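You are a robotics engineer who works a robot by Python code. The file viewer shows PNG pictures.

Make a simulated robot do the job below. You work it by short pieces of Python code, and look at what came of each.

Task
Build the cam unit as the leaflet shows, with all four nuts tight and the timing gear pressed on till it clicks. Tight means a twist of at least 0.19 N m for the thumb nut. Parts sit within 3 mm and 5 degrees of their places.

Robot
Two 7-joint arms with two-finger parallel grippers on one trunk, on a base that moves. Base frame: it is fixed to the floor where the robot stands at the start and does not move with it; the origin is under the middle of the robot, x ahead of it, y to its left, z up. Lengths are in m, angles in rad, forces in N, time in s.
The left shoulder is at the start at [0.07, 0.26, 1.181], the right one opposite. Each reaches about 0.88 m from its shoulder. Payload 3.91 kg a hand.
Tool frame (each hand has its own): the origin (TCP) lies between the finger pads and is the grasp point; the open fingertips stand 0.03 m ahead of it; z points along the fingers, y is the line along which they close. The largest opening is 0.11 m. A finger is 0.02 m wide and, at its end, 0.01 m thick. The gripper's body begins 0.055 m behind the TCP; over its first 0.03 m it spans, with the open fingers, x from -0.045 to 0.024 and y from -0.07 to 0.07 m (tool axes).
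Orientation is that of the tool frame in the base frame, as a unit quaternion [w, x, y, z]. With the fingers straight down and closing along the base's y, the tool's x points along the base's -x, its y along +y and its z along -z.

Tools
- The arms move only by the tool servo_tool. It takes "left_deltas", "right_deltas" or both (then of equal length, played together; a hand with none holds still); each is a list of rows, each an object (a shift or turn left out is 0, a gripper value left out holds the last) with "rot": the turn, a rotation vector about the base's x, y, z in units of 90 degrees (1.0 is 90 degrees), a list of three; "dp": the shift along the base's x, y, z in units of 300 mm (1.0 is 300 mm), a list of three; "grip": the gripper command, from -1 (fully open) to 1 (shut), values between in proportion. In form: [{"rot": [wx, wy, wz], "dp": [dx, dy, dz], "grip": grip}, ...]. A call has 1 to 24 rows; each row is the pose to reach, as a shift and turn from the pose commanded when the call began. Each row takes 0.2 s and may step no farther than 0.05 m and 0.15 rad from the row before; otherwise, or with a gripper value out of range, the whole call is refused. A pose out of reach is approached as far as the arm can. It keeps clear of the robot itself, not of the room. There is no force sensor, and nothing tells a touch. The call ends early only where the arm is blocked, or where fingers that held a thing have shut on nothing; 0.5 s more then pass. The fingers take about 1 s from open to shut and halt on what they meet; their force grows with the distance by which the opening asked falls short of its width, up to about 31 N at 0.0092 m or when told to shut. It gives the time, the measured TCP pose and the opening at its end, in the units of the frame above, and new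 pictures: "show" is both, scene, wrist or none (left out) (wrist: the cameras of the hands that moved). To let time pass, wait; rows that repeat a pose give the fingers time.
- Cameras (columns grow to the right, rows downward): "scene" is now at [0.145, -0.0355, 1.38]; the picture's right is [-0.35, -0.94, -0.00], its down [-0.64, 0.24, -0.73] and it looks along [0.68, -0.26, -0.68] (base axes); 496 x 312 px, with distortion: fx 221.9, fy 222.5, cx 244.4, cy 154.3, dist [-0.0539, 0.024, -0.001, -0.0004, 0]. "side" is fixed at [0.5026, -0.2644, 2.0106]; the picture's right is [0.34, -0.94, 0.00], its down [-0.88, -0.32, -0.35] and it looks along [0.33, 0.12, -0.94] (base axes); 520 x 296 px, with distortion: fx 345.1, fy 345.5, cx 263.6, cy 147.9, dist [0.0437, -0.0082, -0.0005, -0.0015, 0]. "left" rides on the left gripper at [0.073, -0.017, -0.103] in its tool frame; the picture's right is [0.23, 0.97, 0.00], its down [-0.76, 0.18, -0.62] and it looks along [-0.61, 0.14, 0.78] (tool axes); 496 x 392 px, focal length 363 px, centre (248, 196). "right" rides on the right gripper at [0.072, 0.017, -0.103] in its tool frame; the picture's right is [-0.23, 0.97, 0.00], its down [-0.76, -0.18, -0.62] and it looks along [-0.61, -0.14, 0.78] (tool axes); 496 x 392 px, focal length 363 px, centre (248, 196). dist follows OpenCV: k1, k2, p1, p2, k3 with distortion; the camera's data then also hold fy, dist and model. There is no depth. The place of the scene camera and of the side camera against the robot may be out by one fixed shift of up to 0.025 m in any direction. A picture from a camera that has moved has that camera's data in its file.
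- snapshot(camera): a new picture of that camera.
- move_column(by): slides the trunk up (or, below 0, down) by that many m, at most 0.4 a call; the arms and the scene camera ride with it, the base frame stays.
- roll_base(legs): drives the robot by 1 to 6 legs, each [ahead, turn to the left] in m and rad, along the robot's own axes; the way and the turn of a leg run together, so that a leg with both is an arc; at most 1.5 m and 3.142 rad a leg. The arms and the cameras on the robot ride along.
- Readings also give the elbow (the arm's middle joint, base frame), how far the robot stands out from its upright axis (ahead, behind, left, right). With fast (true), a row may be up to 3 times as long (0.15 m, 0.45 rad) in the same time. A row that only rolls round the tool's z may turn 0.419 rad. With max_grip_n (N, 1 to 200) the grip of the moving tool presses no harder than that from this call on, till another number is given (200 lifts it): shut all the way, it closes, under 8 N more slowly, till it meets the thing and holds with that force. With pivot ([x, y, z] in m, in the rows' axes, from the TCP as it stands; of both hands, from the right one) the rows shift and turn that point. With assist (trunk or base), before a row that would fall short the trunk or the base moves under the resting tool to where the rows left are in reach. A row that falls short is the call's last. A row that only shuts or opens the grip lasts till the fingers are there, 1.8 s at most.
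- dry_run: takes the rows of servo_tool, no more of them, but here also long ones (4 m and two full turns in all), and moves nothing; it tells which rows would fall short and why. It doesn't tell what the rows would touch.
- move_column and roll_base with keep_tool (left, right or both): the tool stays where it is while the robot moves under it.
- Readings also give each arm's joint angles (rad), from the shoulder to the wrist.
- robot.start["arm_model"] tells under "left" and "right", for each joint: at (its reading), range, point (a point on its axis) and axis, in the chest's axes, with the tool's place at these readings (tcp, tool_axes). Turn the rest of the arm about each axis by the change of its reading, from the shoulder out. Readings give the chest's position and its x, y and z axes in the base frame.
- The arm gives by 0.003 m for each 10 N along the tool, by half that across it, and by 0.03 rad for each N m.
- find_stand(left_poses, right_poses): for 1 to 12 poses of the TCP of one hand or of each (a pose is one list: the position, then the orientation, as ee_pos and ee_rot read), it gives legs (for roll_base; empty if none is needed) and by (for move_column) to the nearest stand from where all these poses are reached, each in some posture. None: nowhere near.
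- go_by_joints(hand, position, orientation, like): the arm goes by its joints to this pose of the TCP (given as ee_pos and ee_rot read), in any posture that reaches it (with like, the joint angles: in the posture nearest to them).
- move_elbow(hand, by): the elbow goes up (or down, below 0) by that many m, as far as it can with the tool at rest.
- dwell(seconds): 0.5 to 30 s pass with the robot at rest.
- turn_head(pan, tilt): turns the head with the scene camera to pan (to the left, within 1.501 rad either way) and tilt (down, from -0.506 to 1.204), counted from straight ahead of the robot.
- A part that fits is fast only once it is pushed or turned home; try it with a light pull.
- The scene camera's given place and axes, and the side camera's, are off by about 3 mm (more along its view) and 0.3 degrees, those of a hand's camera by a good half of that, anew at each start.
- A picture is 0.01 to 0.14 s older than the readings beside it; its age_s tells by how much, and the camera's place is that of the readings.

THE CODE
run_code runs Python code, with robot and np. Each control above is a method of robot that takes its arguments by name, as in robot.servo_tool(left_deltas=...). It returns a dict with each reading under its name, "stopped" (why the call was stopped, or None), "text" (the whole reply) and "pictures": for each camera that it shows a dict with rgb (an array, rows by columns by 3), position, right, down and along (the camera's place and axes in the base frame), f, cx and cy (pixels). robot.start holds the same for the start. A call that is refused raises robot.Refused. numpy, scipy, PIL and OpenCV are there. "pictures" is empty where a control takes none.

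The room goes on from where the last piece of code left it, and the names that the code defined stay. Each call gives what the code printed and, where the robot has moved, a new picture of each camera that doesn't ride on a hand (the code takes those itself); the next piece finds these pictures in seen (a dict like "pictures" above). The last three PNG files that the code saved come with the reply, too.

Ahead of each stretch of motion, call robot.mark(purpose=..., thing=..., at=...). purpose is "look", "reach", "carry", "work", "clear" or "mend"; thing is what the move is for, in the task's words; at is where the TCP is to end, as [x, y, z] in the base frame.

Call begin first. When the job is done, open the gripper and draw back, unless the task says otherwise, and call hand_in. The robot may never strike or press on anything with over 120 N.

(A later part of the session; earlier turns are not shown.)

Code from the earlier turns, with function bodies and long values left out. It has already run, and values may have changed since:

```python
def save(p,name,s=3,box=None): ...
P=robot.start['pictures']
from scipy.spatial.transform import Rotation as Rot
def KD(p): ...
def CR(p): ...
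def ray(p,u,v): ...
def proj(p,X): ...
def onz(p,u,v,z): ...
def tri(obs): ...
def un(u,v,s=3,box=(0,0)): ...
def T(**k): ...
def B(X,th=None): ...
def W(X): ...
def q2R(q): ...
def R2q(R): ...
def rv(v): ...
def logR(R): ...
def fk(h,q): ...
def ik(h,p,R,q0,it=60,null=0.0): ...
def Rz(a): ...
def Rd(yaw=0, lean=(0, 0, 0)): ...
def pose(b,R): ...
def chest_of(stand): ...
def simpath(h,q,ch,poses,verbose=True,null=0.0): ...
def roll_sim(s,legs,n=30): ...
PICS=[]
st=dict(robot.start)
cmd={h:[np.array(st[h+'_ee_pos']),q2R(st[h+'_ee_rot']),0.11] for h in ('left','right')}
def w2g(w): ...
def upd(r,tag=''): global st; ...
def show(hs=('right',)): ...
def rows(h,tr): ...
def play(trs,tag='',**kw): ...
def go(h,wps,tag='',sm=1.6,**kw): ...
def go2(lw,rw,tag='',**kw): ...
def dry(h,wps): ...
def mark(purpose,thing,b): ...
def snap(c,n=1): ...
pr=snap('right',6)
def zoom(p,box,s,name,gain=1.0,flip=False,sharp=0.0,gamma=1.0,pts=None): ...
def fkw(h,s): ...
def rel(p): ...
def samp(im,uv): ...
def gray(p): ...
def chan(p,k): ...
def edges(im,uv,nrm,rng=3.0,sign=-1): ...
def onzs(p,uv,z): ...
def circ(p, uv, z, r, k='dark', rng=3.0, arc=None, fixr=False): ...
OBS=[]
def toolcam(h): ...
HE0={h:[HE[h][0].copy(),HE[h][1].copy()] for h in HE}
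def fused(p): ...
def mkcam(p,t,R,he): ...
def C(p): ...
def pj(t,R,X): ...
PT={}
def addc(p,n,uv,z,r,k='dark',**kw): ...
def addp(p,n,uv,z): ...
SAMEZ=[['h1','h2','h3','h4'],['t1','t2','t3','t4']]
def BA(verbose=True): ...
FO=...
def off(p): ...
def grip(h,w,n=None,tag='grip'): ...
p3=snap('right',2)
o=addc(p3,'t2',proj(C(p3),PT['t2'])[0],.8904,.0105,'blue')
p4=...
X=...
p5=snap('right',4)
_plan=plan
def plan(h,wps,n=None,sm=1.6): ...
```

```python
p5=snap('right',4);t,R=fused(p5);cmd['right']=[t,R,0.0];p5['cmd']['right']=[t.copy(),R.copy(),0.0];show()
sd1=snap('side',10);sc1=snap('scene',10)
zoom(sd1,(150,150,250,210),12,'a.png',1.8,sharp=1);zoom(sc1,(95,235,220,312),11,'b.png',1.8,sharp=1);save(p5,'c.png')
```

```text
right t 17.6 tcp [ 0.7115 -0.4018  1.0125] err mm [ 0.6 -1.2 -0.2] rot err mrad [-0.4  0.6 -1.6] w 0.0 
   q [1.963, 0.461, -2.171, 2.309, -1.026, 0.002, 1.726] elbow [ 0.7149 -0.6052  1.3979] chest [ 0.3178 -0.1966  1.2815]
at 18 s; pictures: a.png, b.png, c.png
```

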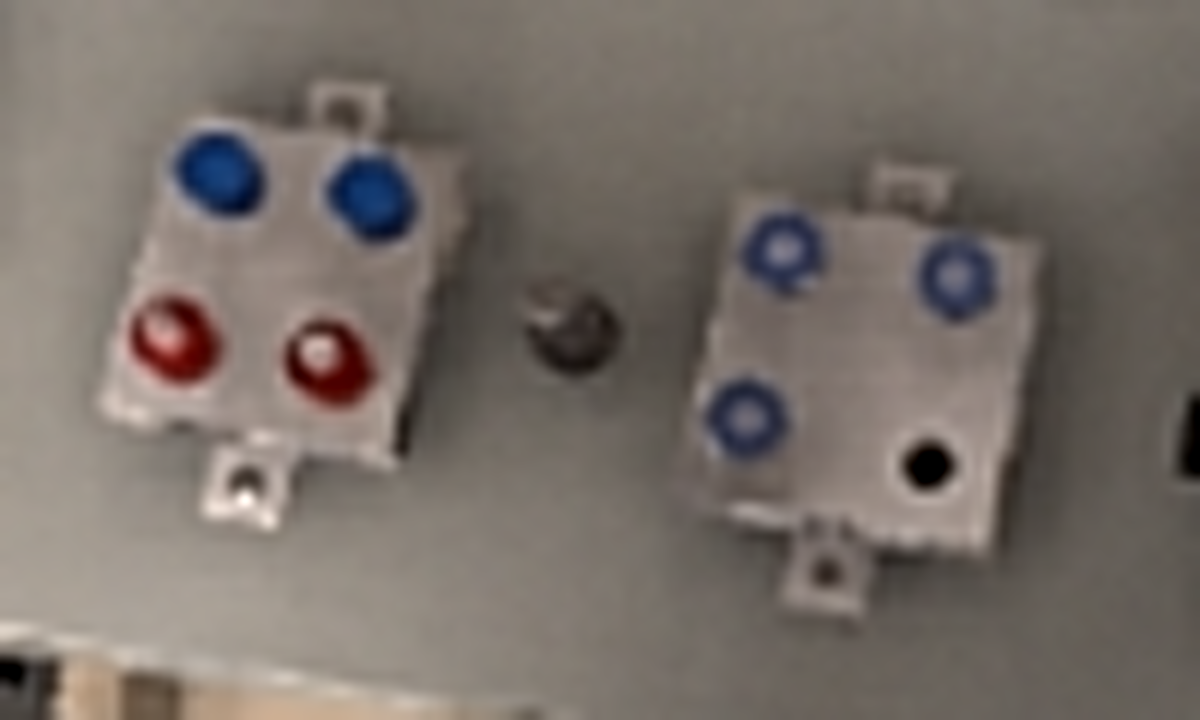

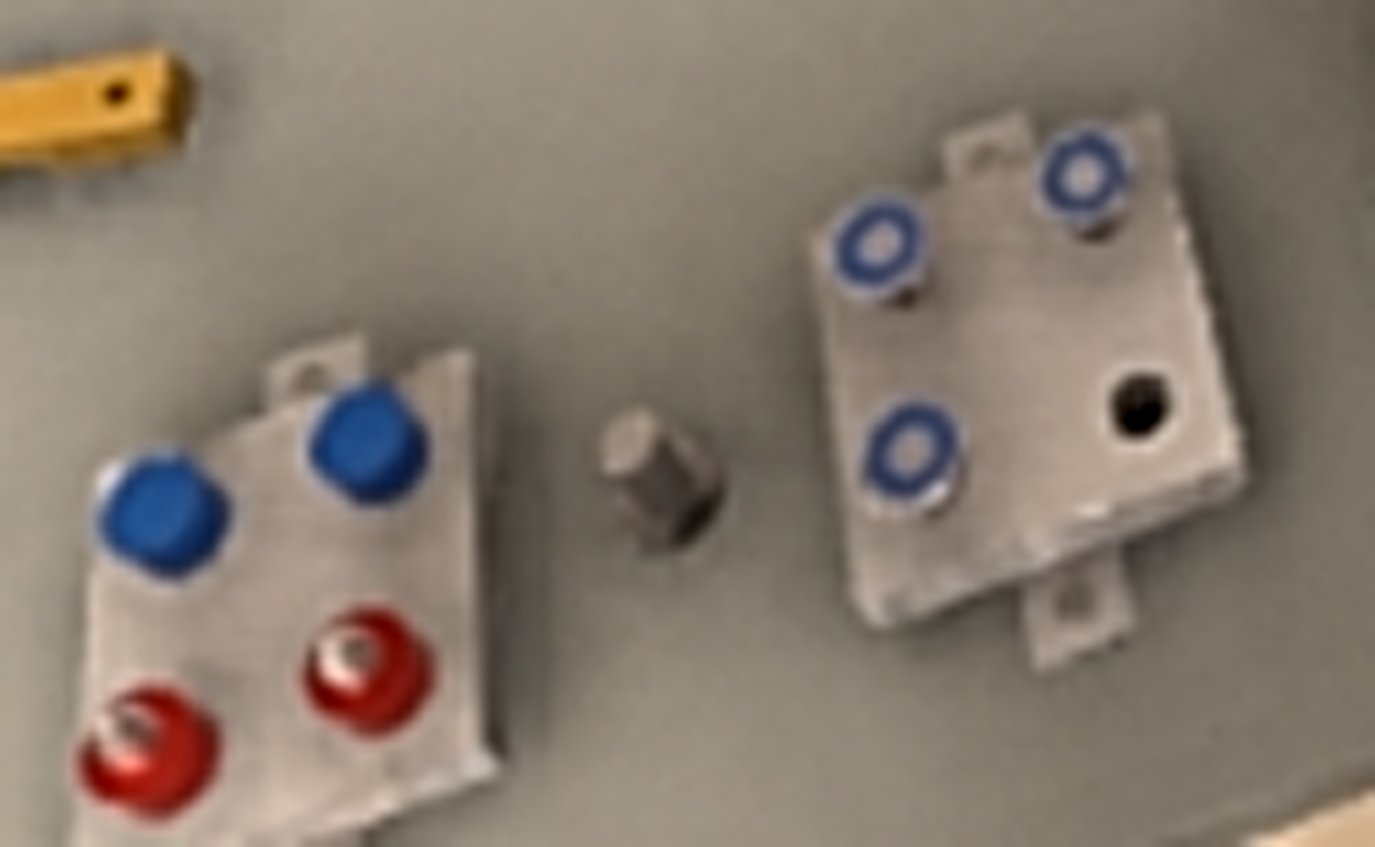

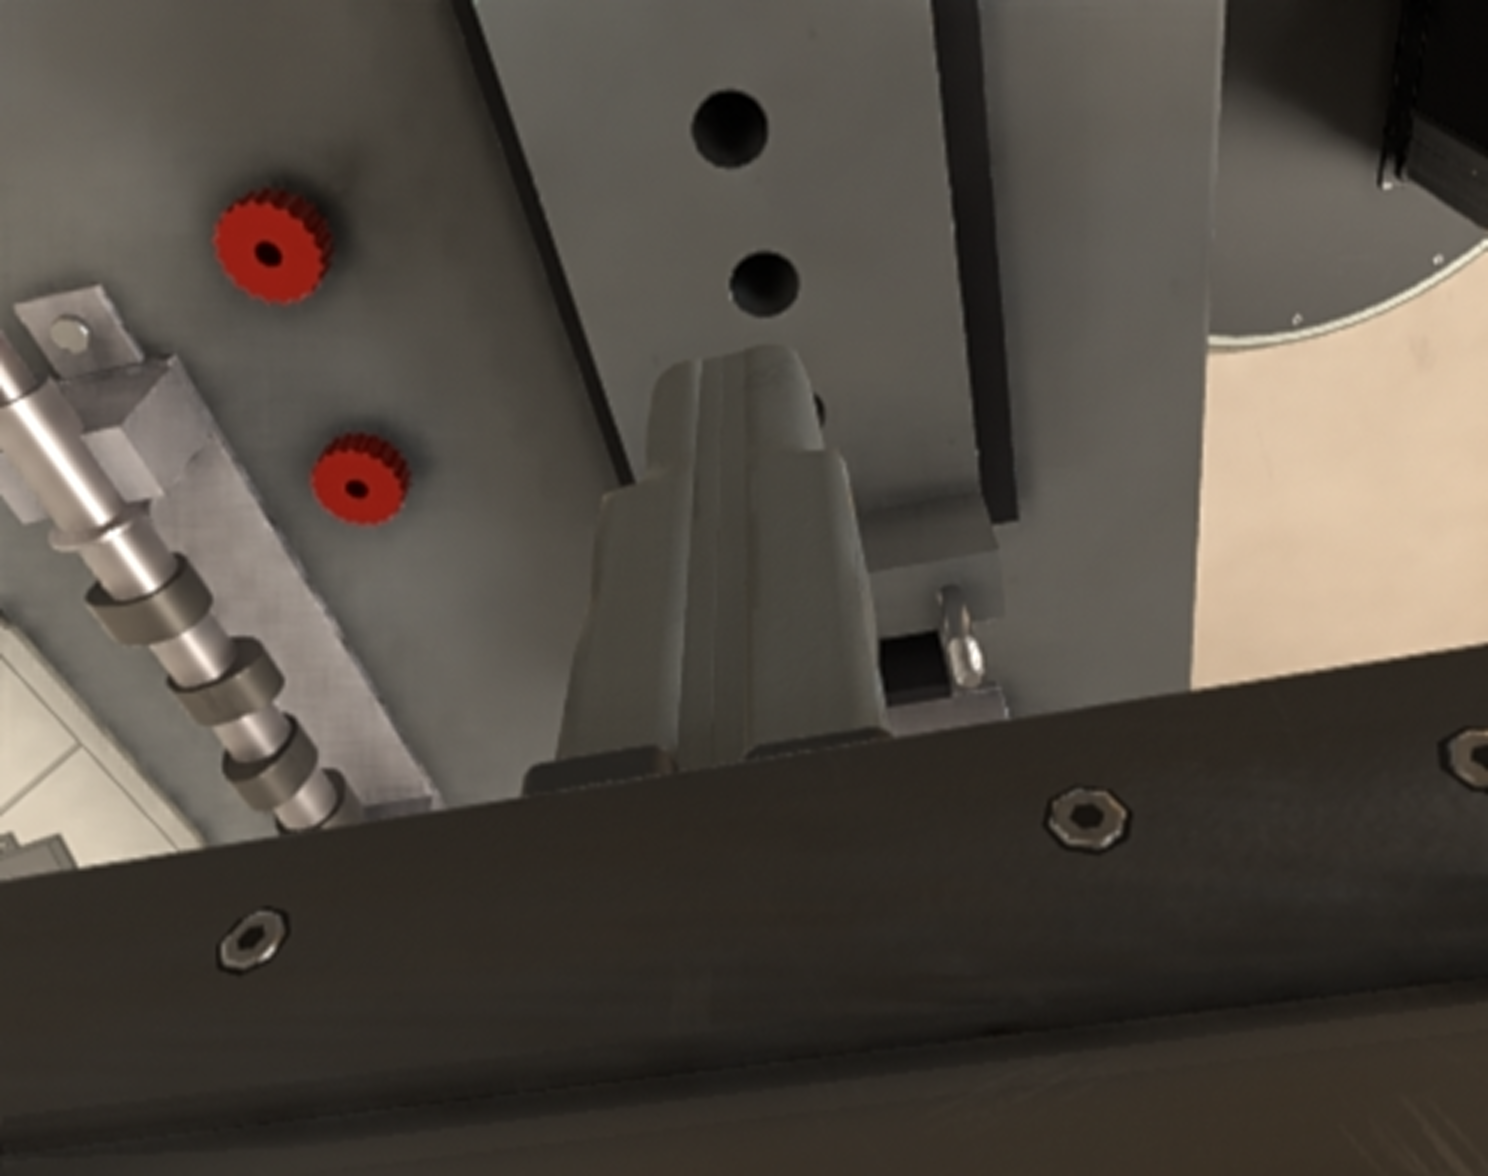

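```python
addc(p5,'h3',un(730,128),.894,.007);addc(p5,'h2',un(764,284),.894,.007)
for p,a,b in [(p5,(268,254),(356,489)),(pr,(761,556),(937,593))]:
    addc(p,'n2',un(*a),.863,.003,'-R',rng=2);addc(p,'n1',un(*b),.863,.003,'-R',rng=2)
addc(P['right'],'n2',un(1154,638),.863,.003,'-R',rng=2)
addc(pr,'n4',un(45,689),.863,.003,'-R',rng=2)
SAMEZ.append(['n1','n2','n3','n4'])
addc(p5,'screwR',un(69,337),.853,.004,'g',rng=2);addc(pr,'screwR',un(768,693),.853,.004,'g',rng=2)
OBS[:]=[o for o in OBS if o[1]!='screwR']
BA();rel(p5);off(p5)
zoom(p5,(0,85,160,290),7,'a.png',1.4,sharp=1);zoom(p5,(200,100,350,250),8,'b.png',1.8,sharp=1)
```

```text
h3 (array([242.8634,  42.9249]), array([ 0.7093, -0.4127,  0.894 ]), np.float64(0.00726), 6e-05)
h2 (array([254.3896,  94.618 ]), array([ 0.7095, -0.3805,  0.894 ]), np.float64(0.00723), 4e-05)
n2 (array([88.984 , 84.2868]), array([ 0.824 , -0.4013,  0.863 ]), np.float64(0.00294), 4e-05)
n1 (array([118.474 , 162.5788]), array([ 0.8328, -0.3354,  0.863 ]), np.float64(0.00286), 4e-05)
n2 (array([253.4099, 185.1758]), array([ 0.8259, -0.4004,  0.863 ]), np.float64(0.00274), 6e-05)
n1 (array([311.8843, 197.3036]), array([ 0.8346, -0.3343,  0.863 ]), np.float64(0.00267), 4e-05)
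n2 (array([384.5887, 212.7543]), array([ 0.8245, -0.4003,  0.863 ]), np.float64(0.00274), 4e-05)
n4 (array([ 14.7479, 229.502 ]), array([ 0.9083, -0.6639,  0.863 ]), np.float64(0.00274), 7e-05)
screwR (array([ 22.7198, 111.7182]), array([ 0.8895, -0.3901,  0.853 ]), np.float64(0.0045), 0.0002)
screwR (array([255.9951, 231.0093]), array([ 0.8915, -0.3893,  0.853 ]), np.float64(0.00434), 0.00015)
cost 36.505955335890775 HE [-0.8348 -0.0882  2.5604  0.9362  0.0749  0.859  -0.3297 -0.3483  0.9226  1.5818 -0.7378 -0.6637] 
 sd [0.3213 0.3424 0.2896 2.2379 1.898  1.3651 0.4448 0.4726 0.3423 3.0597 2.7323 1.675 ] odo [-1.9844  0.7157  0.0075 -0.535 ]
big [] fing [-0.   0.9 -1.1 -0.2 -1.  -1.   0.2  0.8  0.4 -0.3 -0.4  0.6 -0.2 -0.1  0.2 -0.2  2.4 -0.3]
h1 [ 0.7108 -0.348   0.8943] [0.4 0.7 1.6]
h2 [ 0.7104 -0.3801  0.8943] [0.4 0.5 1.6]
h3 [ 0.7102 -0.4123  0.8943] [0.4 0.4 1.6]
h4 [ 0.7101 -0.4444  0.8943] [0.5 0.4 1.6]
n1 [ 0.8349 -0.3339  0.861 ] [1.1 1.1 2.3]
n2 [ 0.826  -0.4004  0.861 ] [1.1 0.7 2.3]
n4 [ 0.9085 -0.6652  0.861 ] [2.  1.3 2.3]
t1 [ 0.6866 -0.1361  0.8909] [0.3 0.9 1.1]
t2 [ 0.6862 -0.1861  0.8909] [0.3 0.7 1.1]
t3 [ 0.7369 -0.1364  0.8909] [0.6 0.9 1.1]
t4 [ 0.7363 -0.1862  0.8909] [0.5 0.7 1.1]
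right read [ 0.0697  0.0189 -0.1043] [-0.4764 -0.6023  1.7211]
right fk [ 0.0693  0.0187 -0.1047] [-0.4736 -0.6014  1.7239]
right cmd [ 0.0708  0.0184 -0.1042] [-0.4761 -0.602   1.7229]
tool [ 0.7118 -0.4002  1.0129] -cmd mm [0.897  0.4709 0.2129] mrad [ 0.2403 -0.5029 -0.0651]
at 18 s; pictures: a.png, b.png
```

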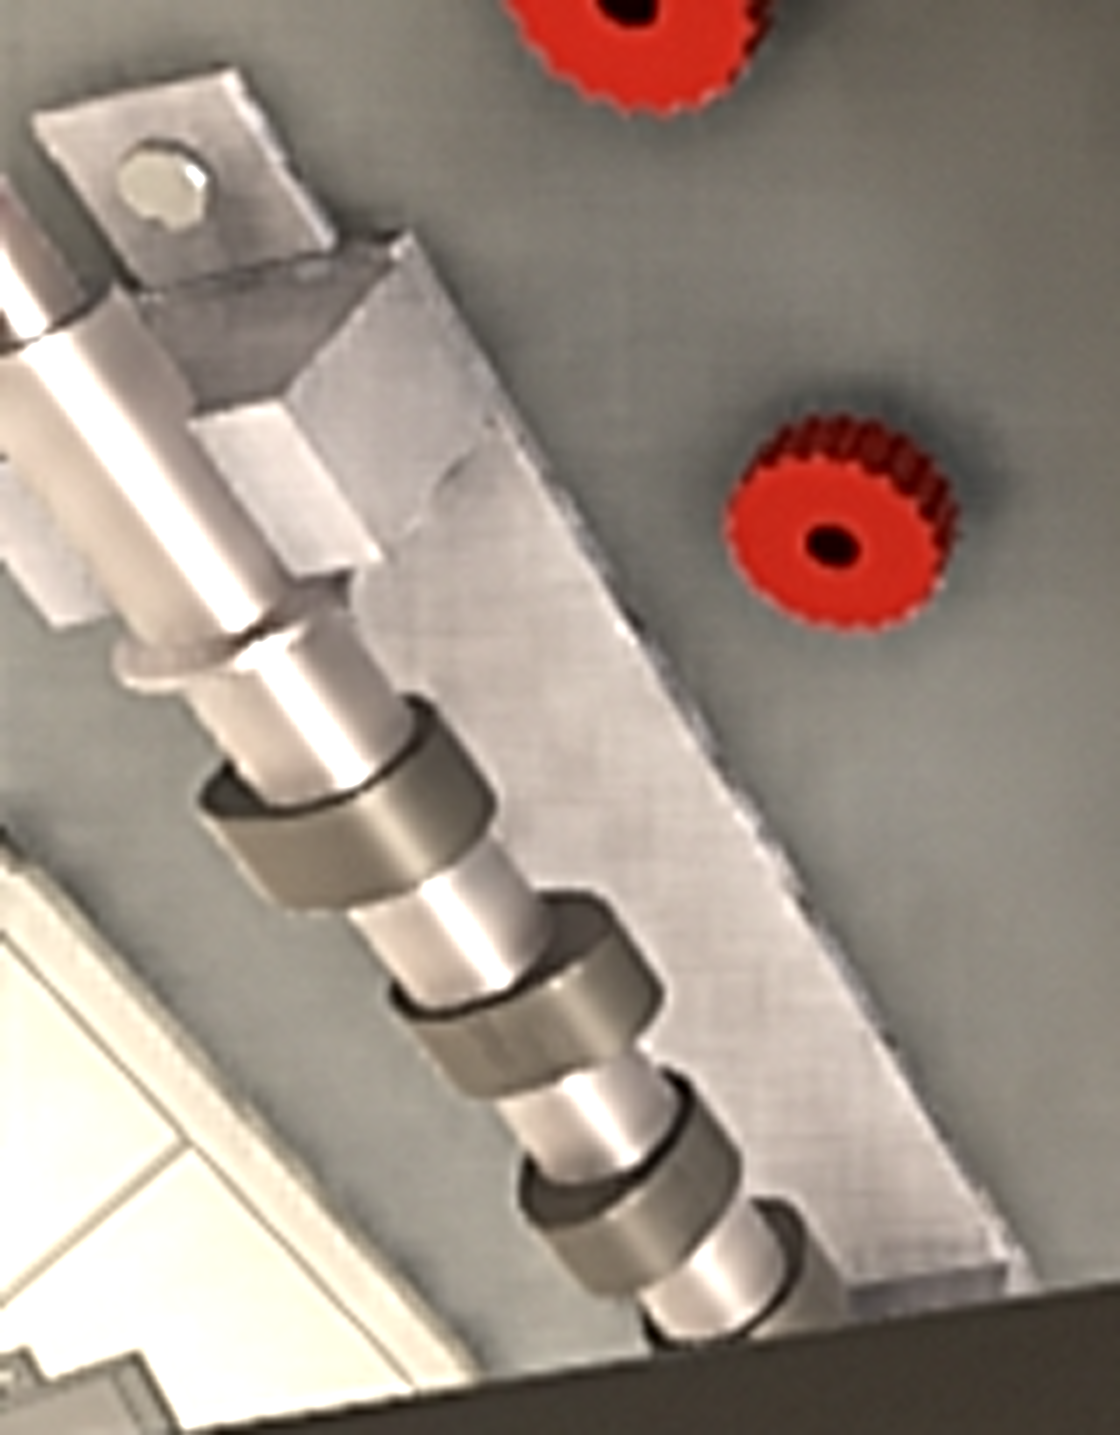

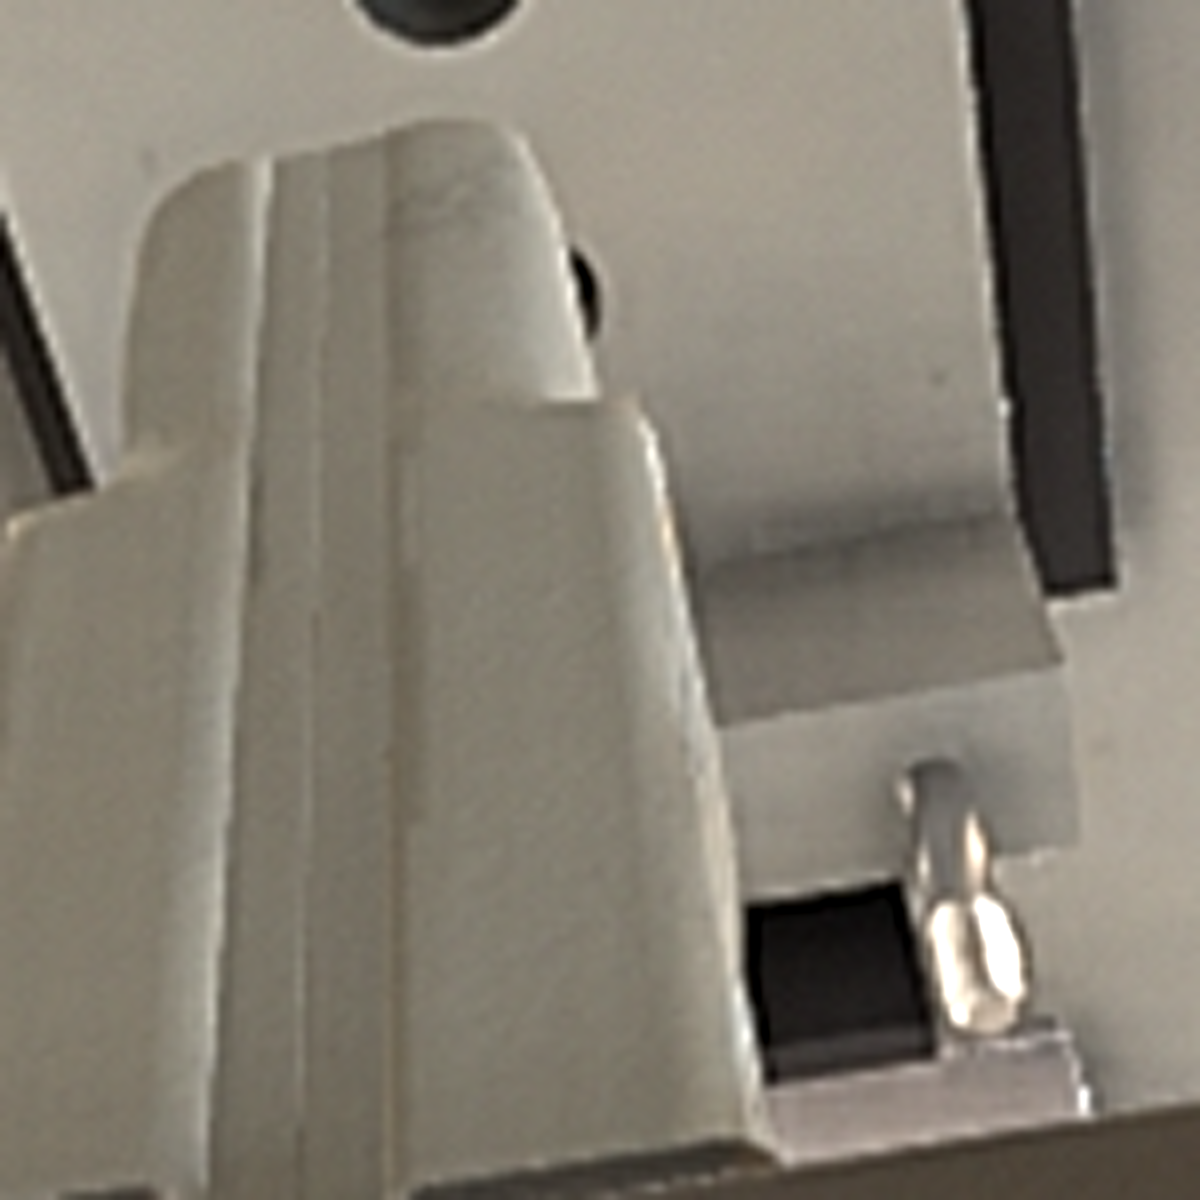

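```python
import time
def fused(p):
    h=p['cam'];s=p['st']
    Rc=CR(p)@HE0[h][1].T
    tf,Rf=fkw(h,s)
    R=Rot.from_matrix([q2R(s[h+'_ee_rot']),Rf,Rc]).mean().as_matrix()
    tc=p['position']-R@HE0[h][0]
    if p.get('camonly'): return tc,Rc
    return np.mean([s[h+'_ee_pos'],tf,tc],0),R
p5['camonly']=True
def snap(c,n=2):
    ps=[]
    for i in range(n+12):
        x=robot.snapshot(camera=c)['pictures'][c]
        if ps and not np.allclose(x['position'],ps[-1]['position']): ps=[];print('(settling)',end=' ')
        ps.append(x)
        if len(ps)>=n: break
    p=dict(ps[-1]);p['f32']=np.mean([x['rgb'] for x in ps],0).astype(np.float32);p['rgb']=p['f32'].round().astype(np.uint8)
    p['cam']=c;p['st']={k:v for k,v in st.items() if k not in('pictures','arm_model','text')};p['cmd']={h:[np.array(x) for x in cmd[h]] for h in cmd};p['id']=len(PICS);PICS.append(p)
    return p
FO.append(('right',1,0.0,un(328,143,8,(200,100))))
BA('htn')
mark('reach','tappet',(.7363,-.1862,.909))
go('right',[((.722,-.30,1.015),None,.04,.04),((.7363,-.215,.985),None,None,.04),((.7363,-.1875,.95),None,.04,.02)],'pre t4',sm=2.2,max_grip_n=200)
p6=snap('right',3);save(p6,'a.png');off(p6)
for n in ('t4','t3'): addc(p6,n,proj(C(p6),PT[n])[0],.891,.0104,'blue')
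```

```text
cost 40.56176937292946 HE [-0.9202 -0.2011  2.4509  1.7105  0.533   1.1254 -0.5601  0.0059  0.6932  4.0669 -2.451  -0.6175] 
 sd [0.3197 0.3287 0.2882 2.237  1.8661 1.3665 0.4454 0.4732 0.342  3.0635 2.7323 1.675 ] odo [-0.6734  0.3796  1.0962 -0.5216]
big [] fing [ 0.   0.8 -1.  -0.2 -1.  -1.3  0.2  0.7  0.4 -0.3 -0.3  0.7 -0.3 -0.2  0.2 -0.1  2.5 -0.5 -0.5  0.9]
h1 [ 0.71   -0.3484  0.8977] [0.4 0.7 1.6]
h2 [ 0.7096 -0.3802  0.8977] [0.4 0.5 1.6]
h3 [ 0.7094 -0.4119  0.8977] [0.4 0.4 1.6]
h4 [ 0.7093 -0.4438  0.8977] [0.5 0.4 1.6]
n1 [ 0.8323 -0.3347  0.8652] [1.  1.1 2.3]
n2 [ 0.8236 -0.4002  0.8652] [1.1 0.7 2.3]
n4 [ 0.9048 -0.6616  0.8652] [2.  1.3 2.3]
t1 [ 0.6865 -0.1364  0.8916] [0.3 0.9 1.1]
t2 [ 0.6861 -0.1863  0.8916] [0.3 0.7 1.1]
t3 [ 0.7366 -0.1366  0.8916] [0.6 0.9 1.1]
t4 [ 0.7359 -0.1864  0.8916] [0.5 0.7 1.1]
right t 20.4 tcp [ 0.7359 -0.188   0.9508] err mm [-0.4 -0.5  0.8] rot err mrad [-0.4  0.6  1.2] w 0.0402 
   q [1.763, -0.106, -2.073, 1.81, -1.014, 0.073, 1.874] elbow [ 0.7523 -0.394   1.3378] chest [ 0.3173 -0.194   1.2814]
tool [ 0.7357 -0.1873  0.9515] -cmd mm [-0.5545  0.1576  1.4711] mrad [-0.793   0.7825  0.1104]
t4 (array([246.7317, 109.269 ]), array([ 0.7353, -0.1856,  0.891 ]), np.float64(0.01036), 3e-05)
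t3 (array([265.9712, 189.8957]), array([ 0.7357, -0.1357,  0.891 ]), np.float64(0.0104), 7e-05)
at 20 s; pictures: scene, side, a.png
```

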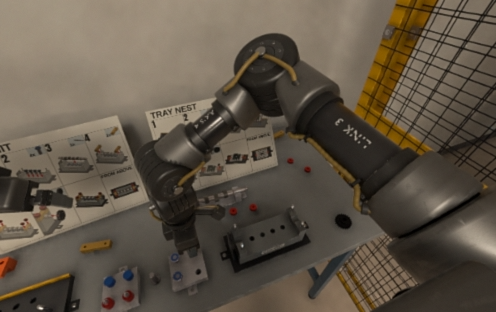

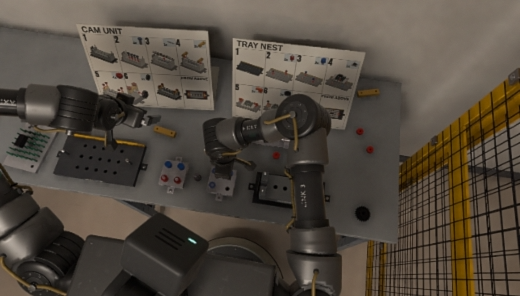

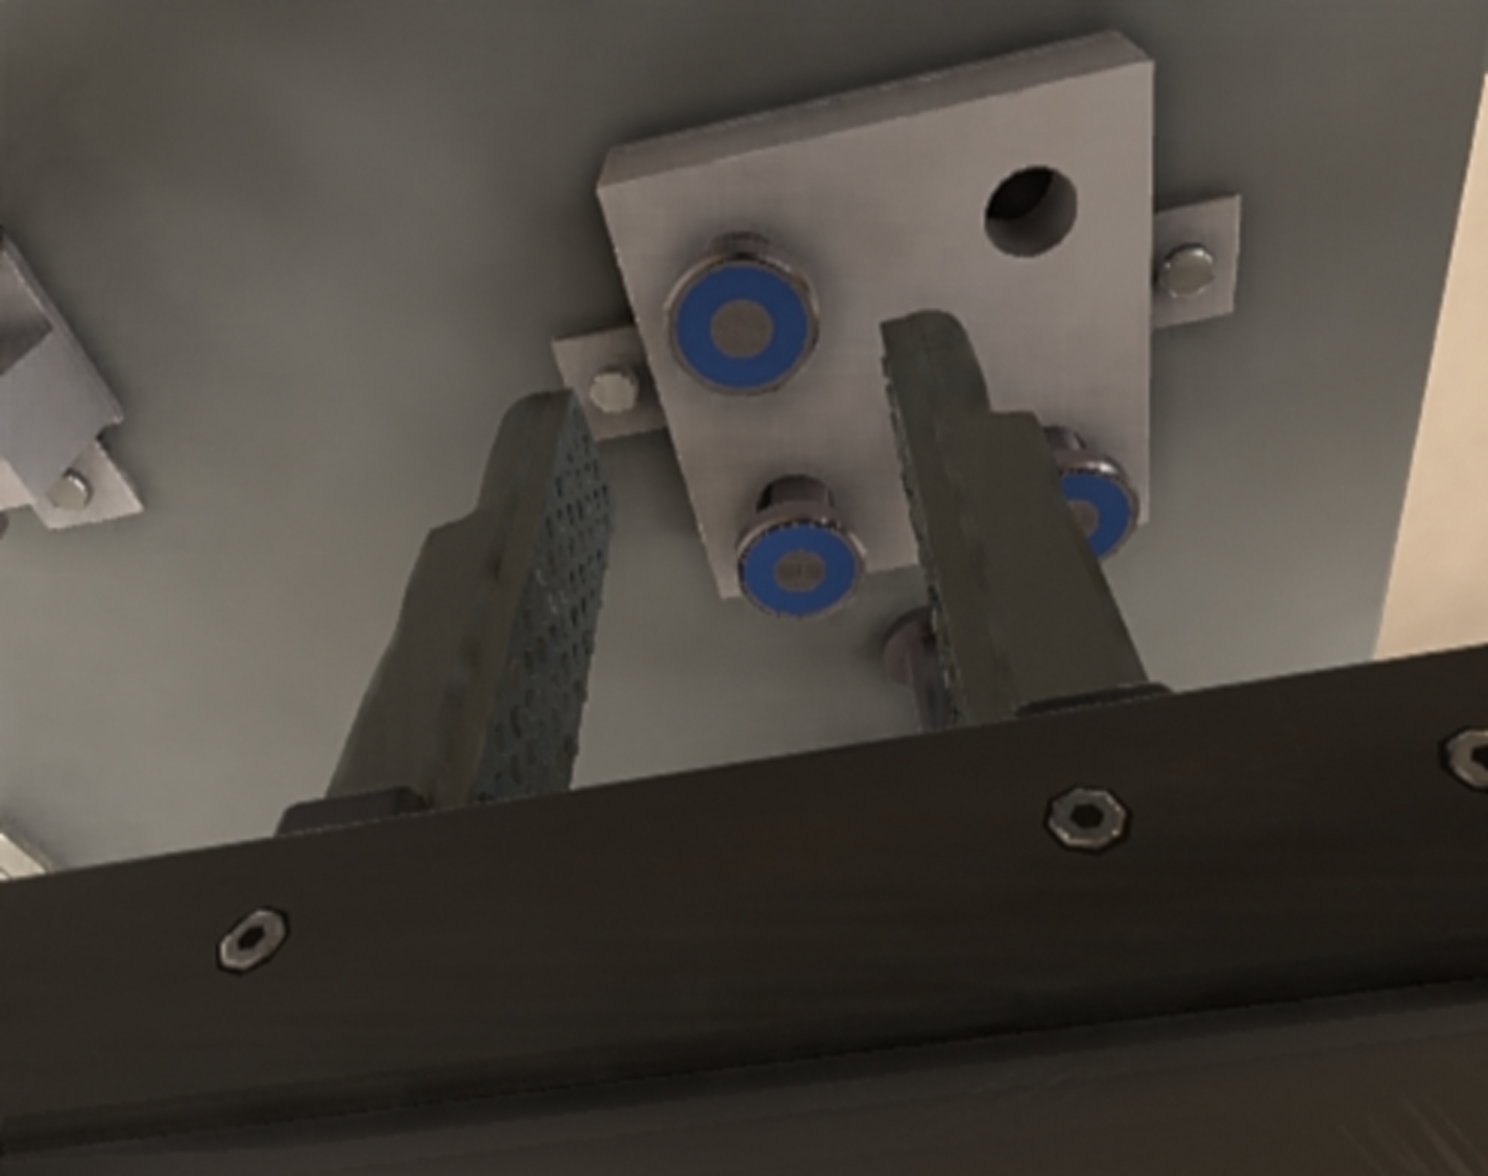

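```python
go('right',[((.7361,-.1860,.908),None,None,.016)],'down t4')
grip('right',0.0,20)
p7=snap('right',2);off(p7);o7=circ(C(p7),proj(C(p7),PT['t4'])[0],.891,.0104,'blue');print(o7)
mark('carry','tappet',(.7095,-.444,.928))
go('right',[((.7361,-.1860,.955),None,None,.012)],'lift t4')
p8=snap('right',2);print(circ(C(p8),o7[0],.938,.0104,'blue'))
save(np.hstack([p7['rgb'][:260],p8['rgb'][:260]]),'a.png',2)
sc=snap('scene',4);zoom(sc,(140,200,240,300),9,'b.png',1.8,sharp=1)
```

```text
right t 21.9 tcp [ 0.7364 -0.1857  0.9069] err mm [ 0.3  0.3 -1.1] rot err mrad [-0.4  0.6  1.2] w 0.0402 
   q [1.676, -0.134, -2.14, 1.742, -0.974, 0.016, 1.836] elbow [ 0.76   -0.3832  1.3059] chest [ 0.3189 -0.1939  1.2819]
right t 23.2 tcp [ 0.7373 -0.1854  0.9086] err mm [1.2 0.6 0.6] rot err mrad [-0.4  0.6  1.2] w 0.0236 
   q [1.677, -0.134, -2.138, 1.742, -0.976, 0.016, 1.836] elbow [ 0.7547 -0.3812  1.3059] chest [ 0.319  -0.1939  1.2818]
tool [ 0.7373 -0.185   0.9089] -cmd mm [1.2161 0.97   0.859 ] mrad [-0.8849  0.97    0.2634]
(array([244.7383, 152.2416]), array([ 0.7374, -0.1859,  0.891 ]), np.float64(0.01031), 4e-05)
right t 24.7 tcp [ 0.7368 -0.1848  0.9553] err mm [0.7 1.2 0.3] rot err mrad [-0.4  0.6  1.2] w 0.0236 
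   q [1.775, -0.115, -2.08, 1.808, -1.002, 0.084, 1.88] elbow [ 0.7538 -0.3887  1.3447] chest [ 0.3167 -0.1931  1.282 ]
(array([244.808 , 152.2606]), array([ 0.7361, -0.1857,  0.938 ]), np.float64(0.01024), 4e-05)
at 25 s; pictures: scene, side, a.png, b.png
```

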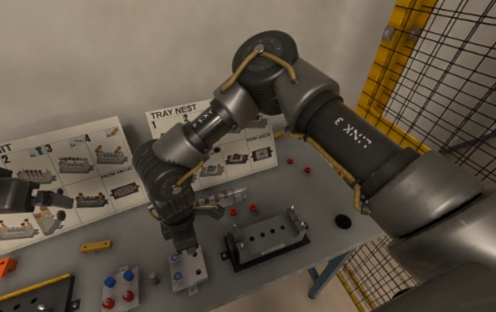

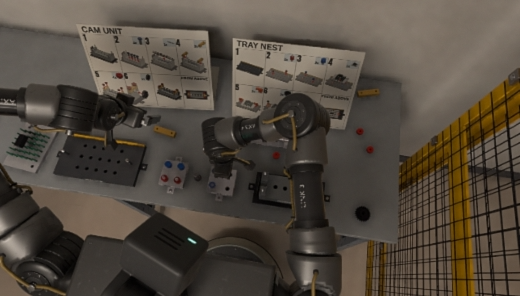

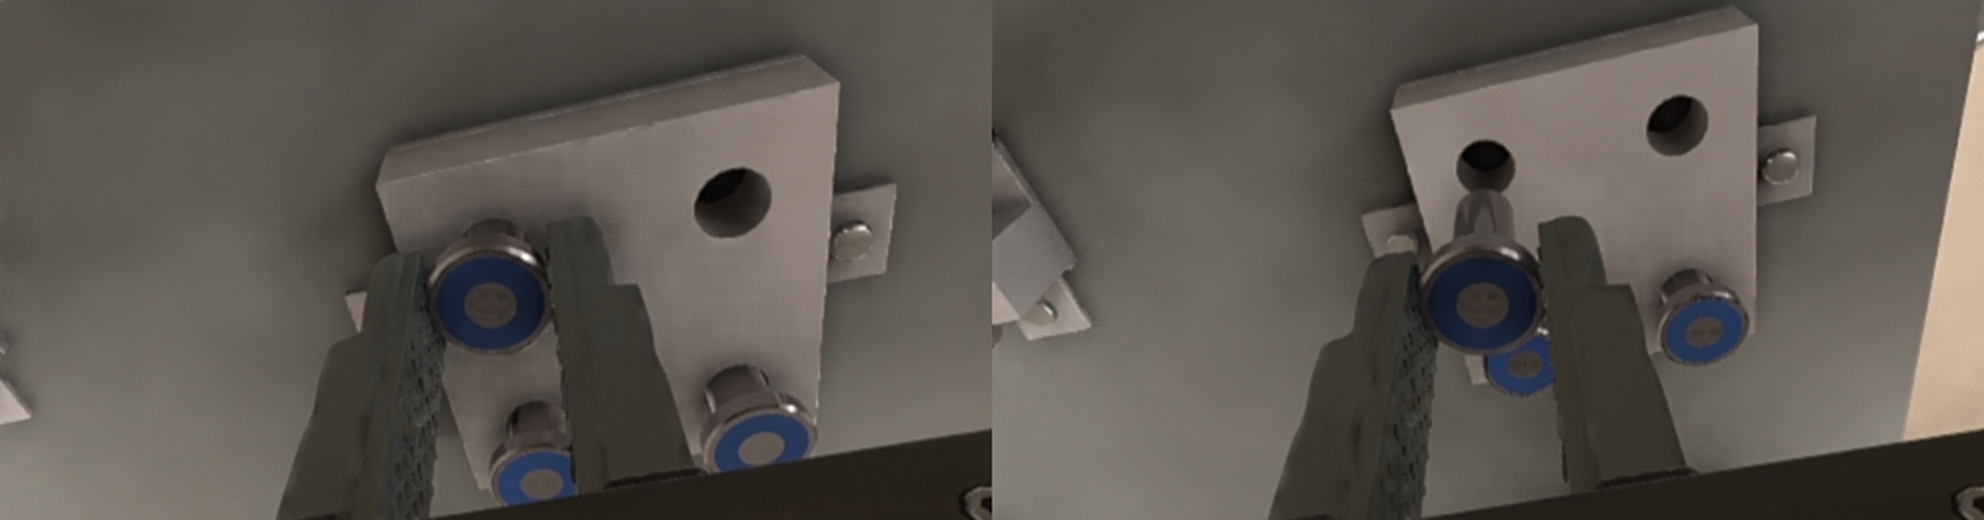

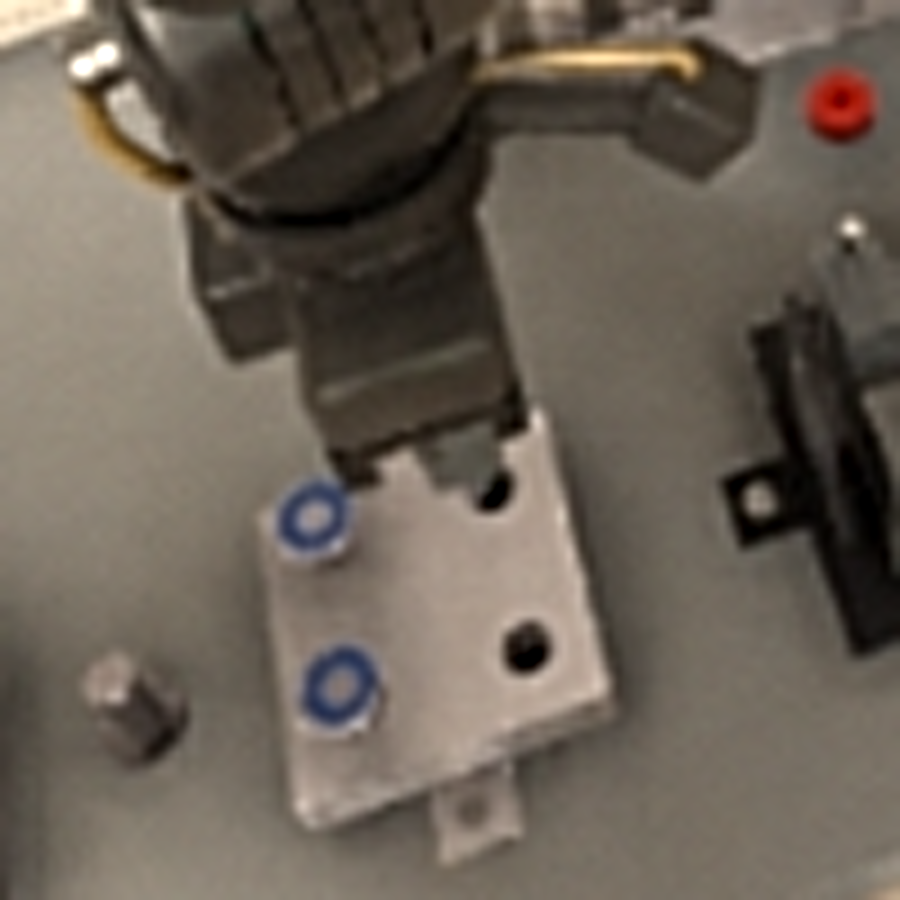

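```python
def intool(h,uv,z): return onz(toolcam(h),*uv,z)
print('head',intool('right',o7[0],.018))
for z in (.05,.055,.06,.065): print(z,intool('right',un(492,189,2),z))
go('right',[((.735,-.192,1.0),None,None,.03),((.728,-.245,1.03),None,None,.035),((.716,-.35,1.03),None,None,.035),((.7105,-.425,1.005),None,None,.035),((.7095,-.4445,.968),None,None,.018)],'carry t4',sm=2.2)
p9=snap('right',4);save(p9,'a.png');off(p9);print(circ(C(p9),o7[0],.951,.0104,'blue'))
```

```text
head [ 0.0009 -0.0002  0.018 ]
0.05 [0.0103 0.0023 0.05  ]
0.055 [0.0082 0.0019 0.055 ]
0.06 [0.0062 0.0014 0.06  ]
0.065 [0.0041 0.0009 0.065 ]
right t 28.0 tcp [ 0.7113 -0.4436  0.9683] err mm [1.8 0.9 0.3] rot err mrad [-0.4  0.6  1.2] w 0.0236 
   q [1.819, 0.604, -2.166, 2.279, -1.087, -0.119, 1.569] elbow [ 0.7049 -0.6506  1.3442] chest [ 0.3168 -0.1931  1.2816]
tool [ 0.71   -0.4431  0.9685] -cmd mm [0.4513 1.3836 0.4529] mrad [-0.1749  0.1812 -0.1551]
(array([244.7599, 152.2209]), array([ 0.71  , -0.4443,  0.951 ]), np.float64(0.01027), 4e-05)
at 28 s; pictures: scene, side, a.png
```

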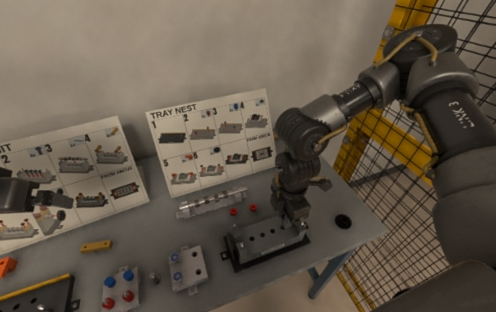

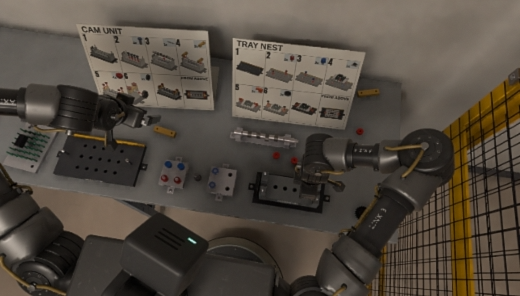

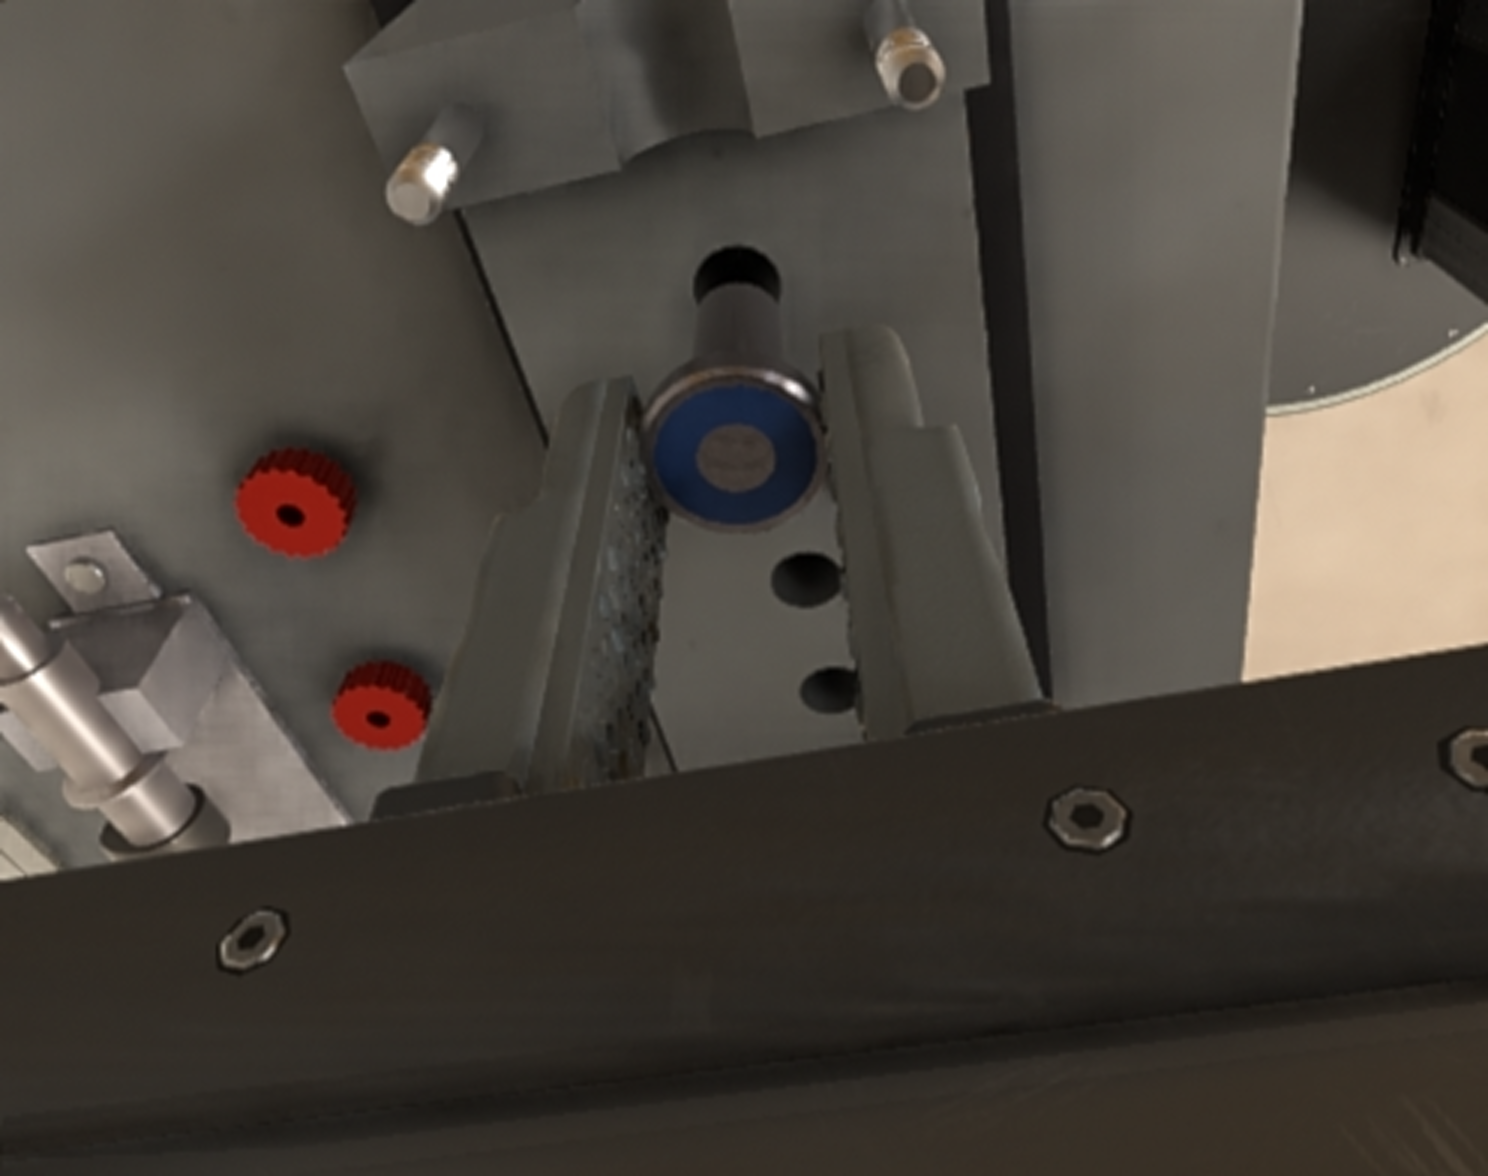

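```python
def auto(p,n,r,k='dark',**kw): return addc(p,n,proj(C(p),PT[n])[0],PT[n][2],r,k,**kw)
auto(p9,'h4',.0071,arc=[(175,365)]);auto(p9,'h2',.0071,arc=[(-130,130)]);auto(p9,'h1',.0071,arc=[(-110,110)])
auto(p9,'n1',.0028,'-R',rng=2.5);auto(p9,'n2',.0028,'-R',rng=2.5)
addc(p9,'sRF',un(917,83),.944,.0022,'dark',rng=2);addp(p9,'sRB',un(409,200),.944)
addc(p8,'o2',un(1677-992,125,2),.869,.0075);addc(p7,'o2',un(732,203,2),.869,.0075);addc(p6,'o2',un(1031,211),.869,.0075)
auto(p8,'t1',.0104,'blue');auto(p7,'t4',.0104,'blue')
BA();off(p9)
t,R=C(p9)['tool'];tip=t+R@np.array([.0009,-.0002,.058]);print('tip',B(tip),'hole-tip mm',B(PT['h4']-tip)*1e3)
zoom(p9,(105,0,335,100),6,'a.png',1.2,sharp=.5)
save(np.vstack([np.hstack([zoom(pr,(u-15,v-15,u+15,v+15),16,None,1.0,sharp=.5) for u,v in row]) for row in [[(161,41),(407,70)],[(161,120),(385,143)]]]),'b.png',1)
```

```text
h4 (array([245.2345,  95.8247]), array([ 0.7097, -0.4438,  0.8977]), np.float64(0.00723), 4e-05)
h2 (array([268.2373, 193.0846]), array([ 0.7102, -0.3808,  0.8977]), np.float64(0.00708), 6e-05)
h1 (array([276.9373, 229.882 ]), array([ 0.7104, -0.3493,  0.8977]), np.float64(0.00703), 4e-05)
n1 (array([125.6238, 239.3376]), array([ 0.8324, -0.3353,  0.8652]), np.float64(0.00285), 5e-05)
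n2 (array([ 96.3625, 171.4002]), array([ 0.8237, -0.4006,  0.8652]), np.float64(0.00291), 4e-05)
sRF (array([305.1506,  27.1746]), array([ 0.6812, -0.4815,  0.944 ]), np.float64(0.00202), 2e-05)
o2 (array([342.1336,  62.882 ]), array([ 0.685 , -0.1845,  0.869 ]), np.float64(0.0077), 5e-05)
o2 (array([365.8757, 101.6995]), array([ 0.6862, -0.1849,  0.869 ]), np.float64(0.00774), 6e-05)
o2 (array([343.1806,  70.609 ]), array([ 0.685 , -0.1849,  0.869 ]), np.float64(0.00772), 5e-05)
t1 (array([355.3724, 165.5604]), array([ 0.6857, -0.1355,  0.8916]), np.float64(0.01027), 6e-05)
t4 (array([244.7345, 152.2525]), array([ 0.7373, -0.1863,  0.8916]), np.float64(0.01026), 4e-05)
cost 59.41907404139738 HE [-0.8359 -0.1391  2.4731  1.11    0.3873  0.6606 -0.5131 -0.0141  0.7307  3.6602 -2.366  -0.928 ] 
 sd [0.2823 0.2763 0.2751 1.9117 1.51   1.2741 0.4096 0.4464 0.3296 2.7932 2.5554 1.6223] odo [-1.124   0.5139  1.1434 -0.5194]
big [] fing [ 0.   0.7 -1.  -0.3 -1.1 -1.1  0.1  0.8  0.5 -0.3 -0.3  0.6 -0.3 -0.1  0.2 -0.   2.5 -0.5 -0.6  0.9]
h1 [ 0.7103 -0.3481  0.8968] [0.3 0.5 1. ]
h2 [ 0.71   -0.3798  0.8968] [0.3 0.4 1. ]
h3 [ 0.7097 -0.4117  0.8968] [0.3 0.3 1. ]
h4 [ 0.7096 -0.4435  0.8968] [0.3 0.3 1. ]
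n1 [ 0.833  -0.3341  0.8642] [0.6 0.7 1.3]
n2 [ 0.8243 -0.3999  0.8642] [0.6 0.5 1.3]
n4 [ 0.9059 -0.662   0.8642] [1.3 0.9 1.3]
o2 [ 0.6863 -0.1868  0.8731] [0.6 0.8 2. ]
sRB [ 0.7393 -0.4822  0.9439] [ 8.4  9.2 27.3]
sRF [ 0.6809 -0.4816  0.944 ] [ 4.3  7.2 28.8]
t1 [ 0.6863 -0.1362  0.8916] [0.3 0.6 0.7]
t2 [ 0.6861 -0.1862  0.8916] [0.2 0.4 0.8]
t3 [ 0.7364 -0.1363  0.8917] [0.3 0.7 0.7]
t4 [ 0.736  -0.1862  0.8916] [0.3 0.5 0.7]
tool [ 0.7097 -0.4433  0.9687] -cmd mm [0.1968 1.2285 0.7415] mrad [-0.0122  0.2559 -0.0006]
tip [ 0.7095 -0.4439  0.9107] hole-tip mm [  0.0172   0.3689 -13.9199]
at 28 s; pictures: a.png, b.png
```

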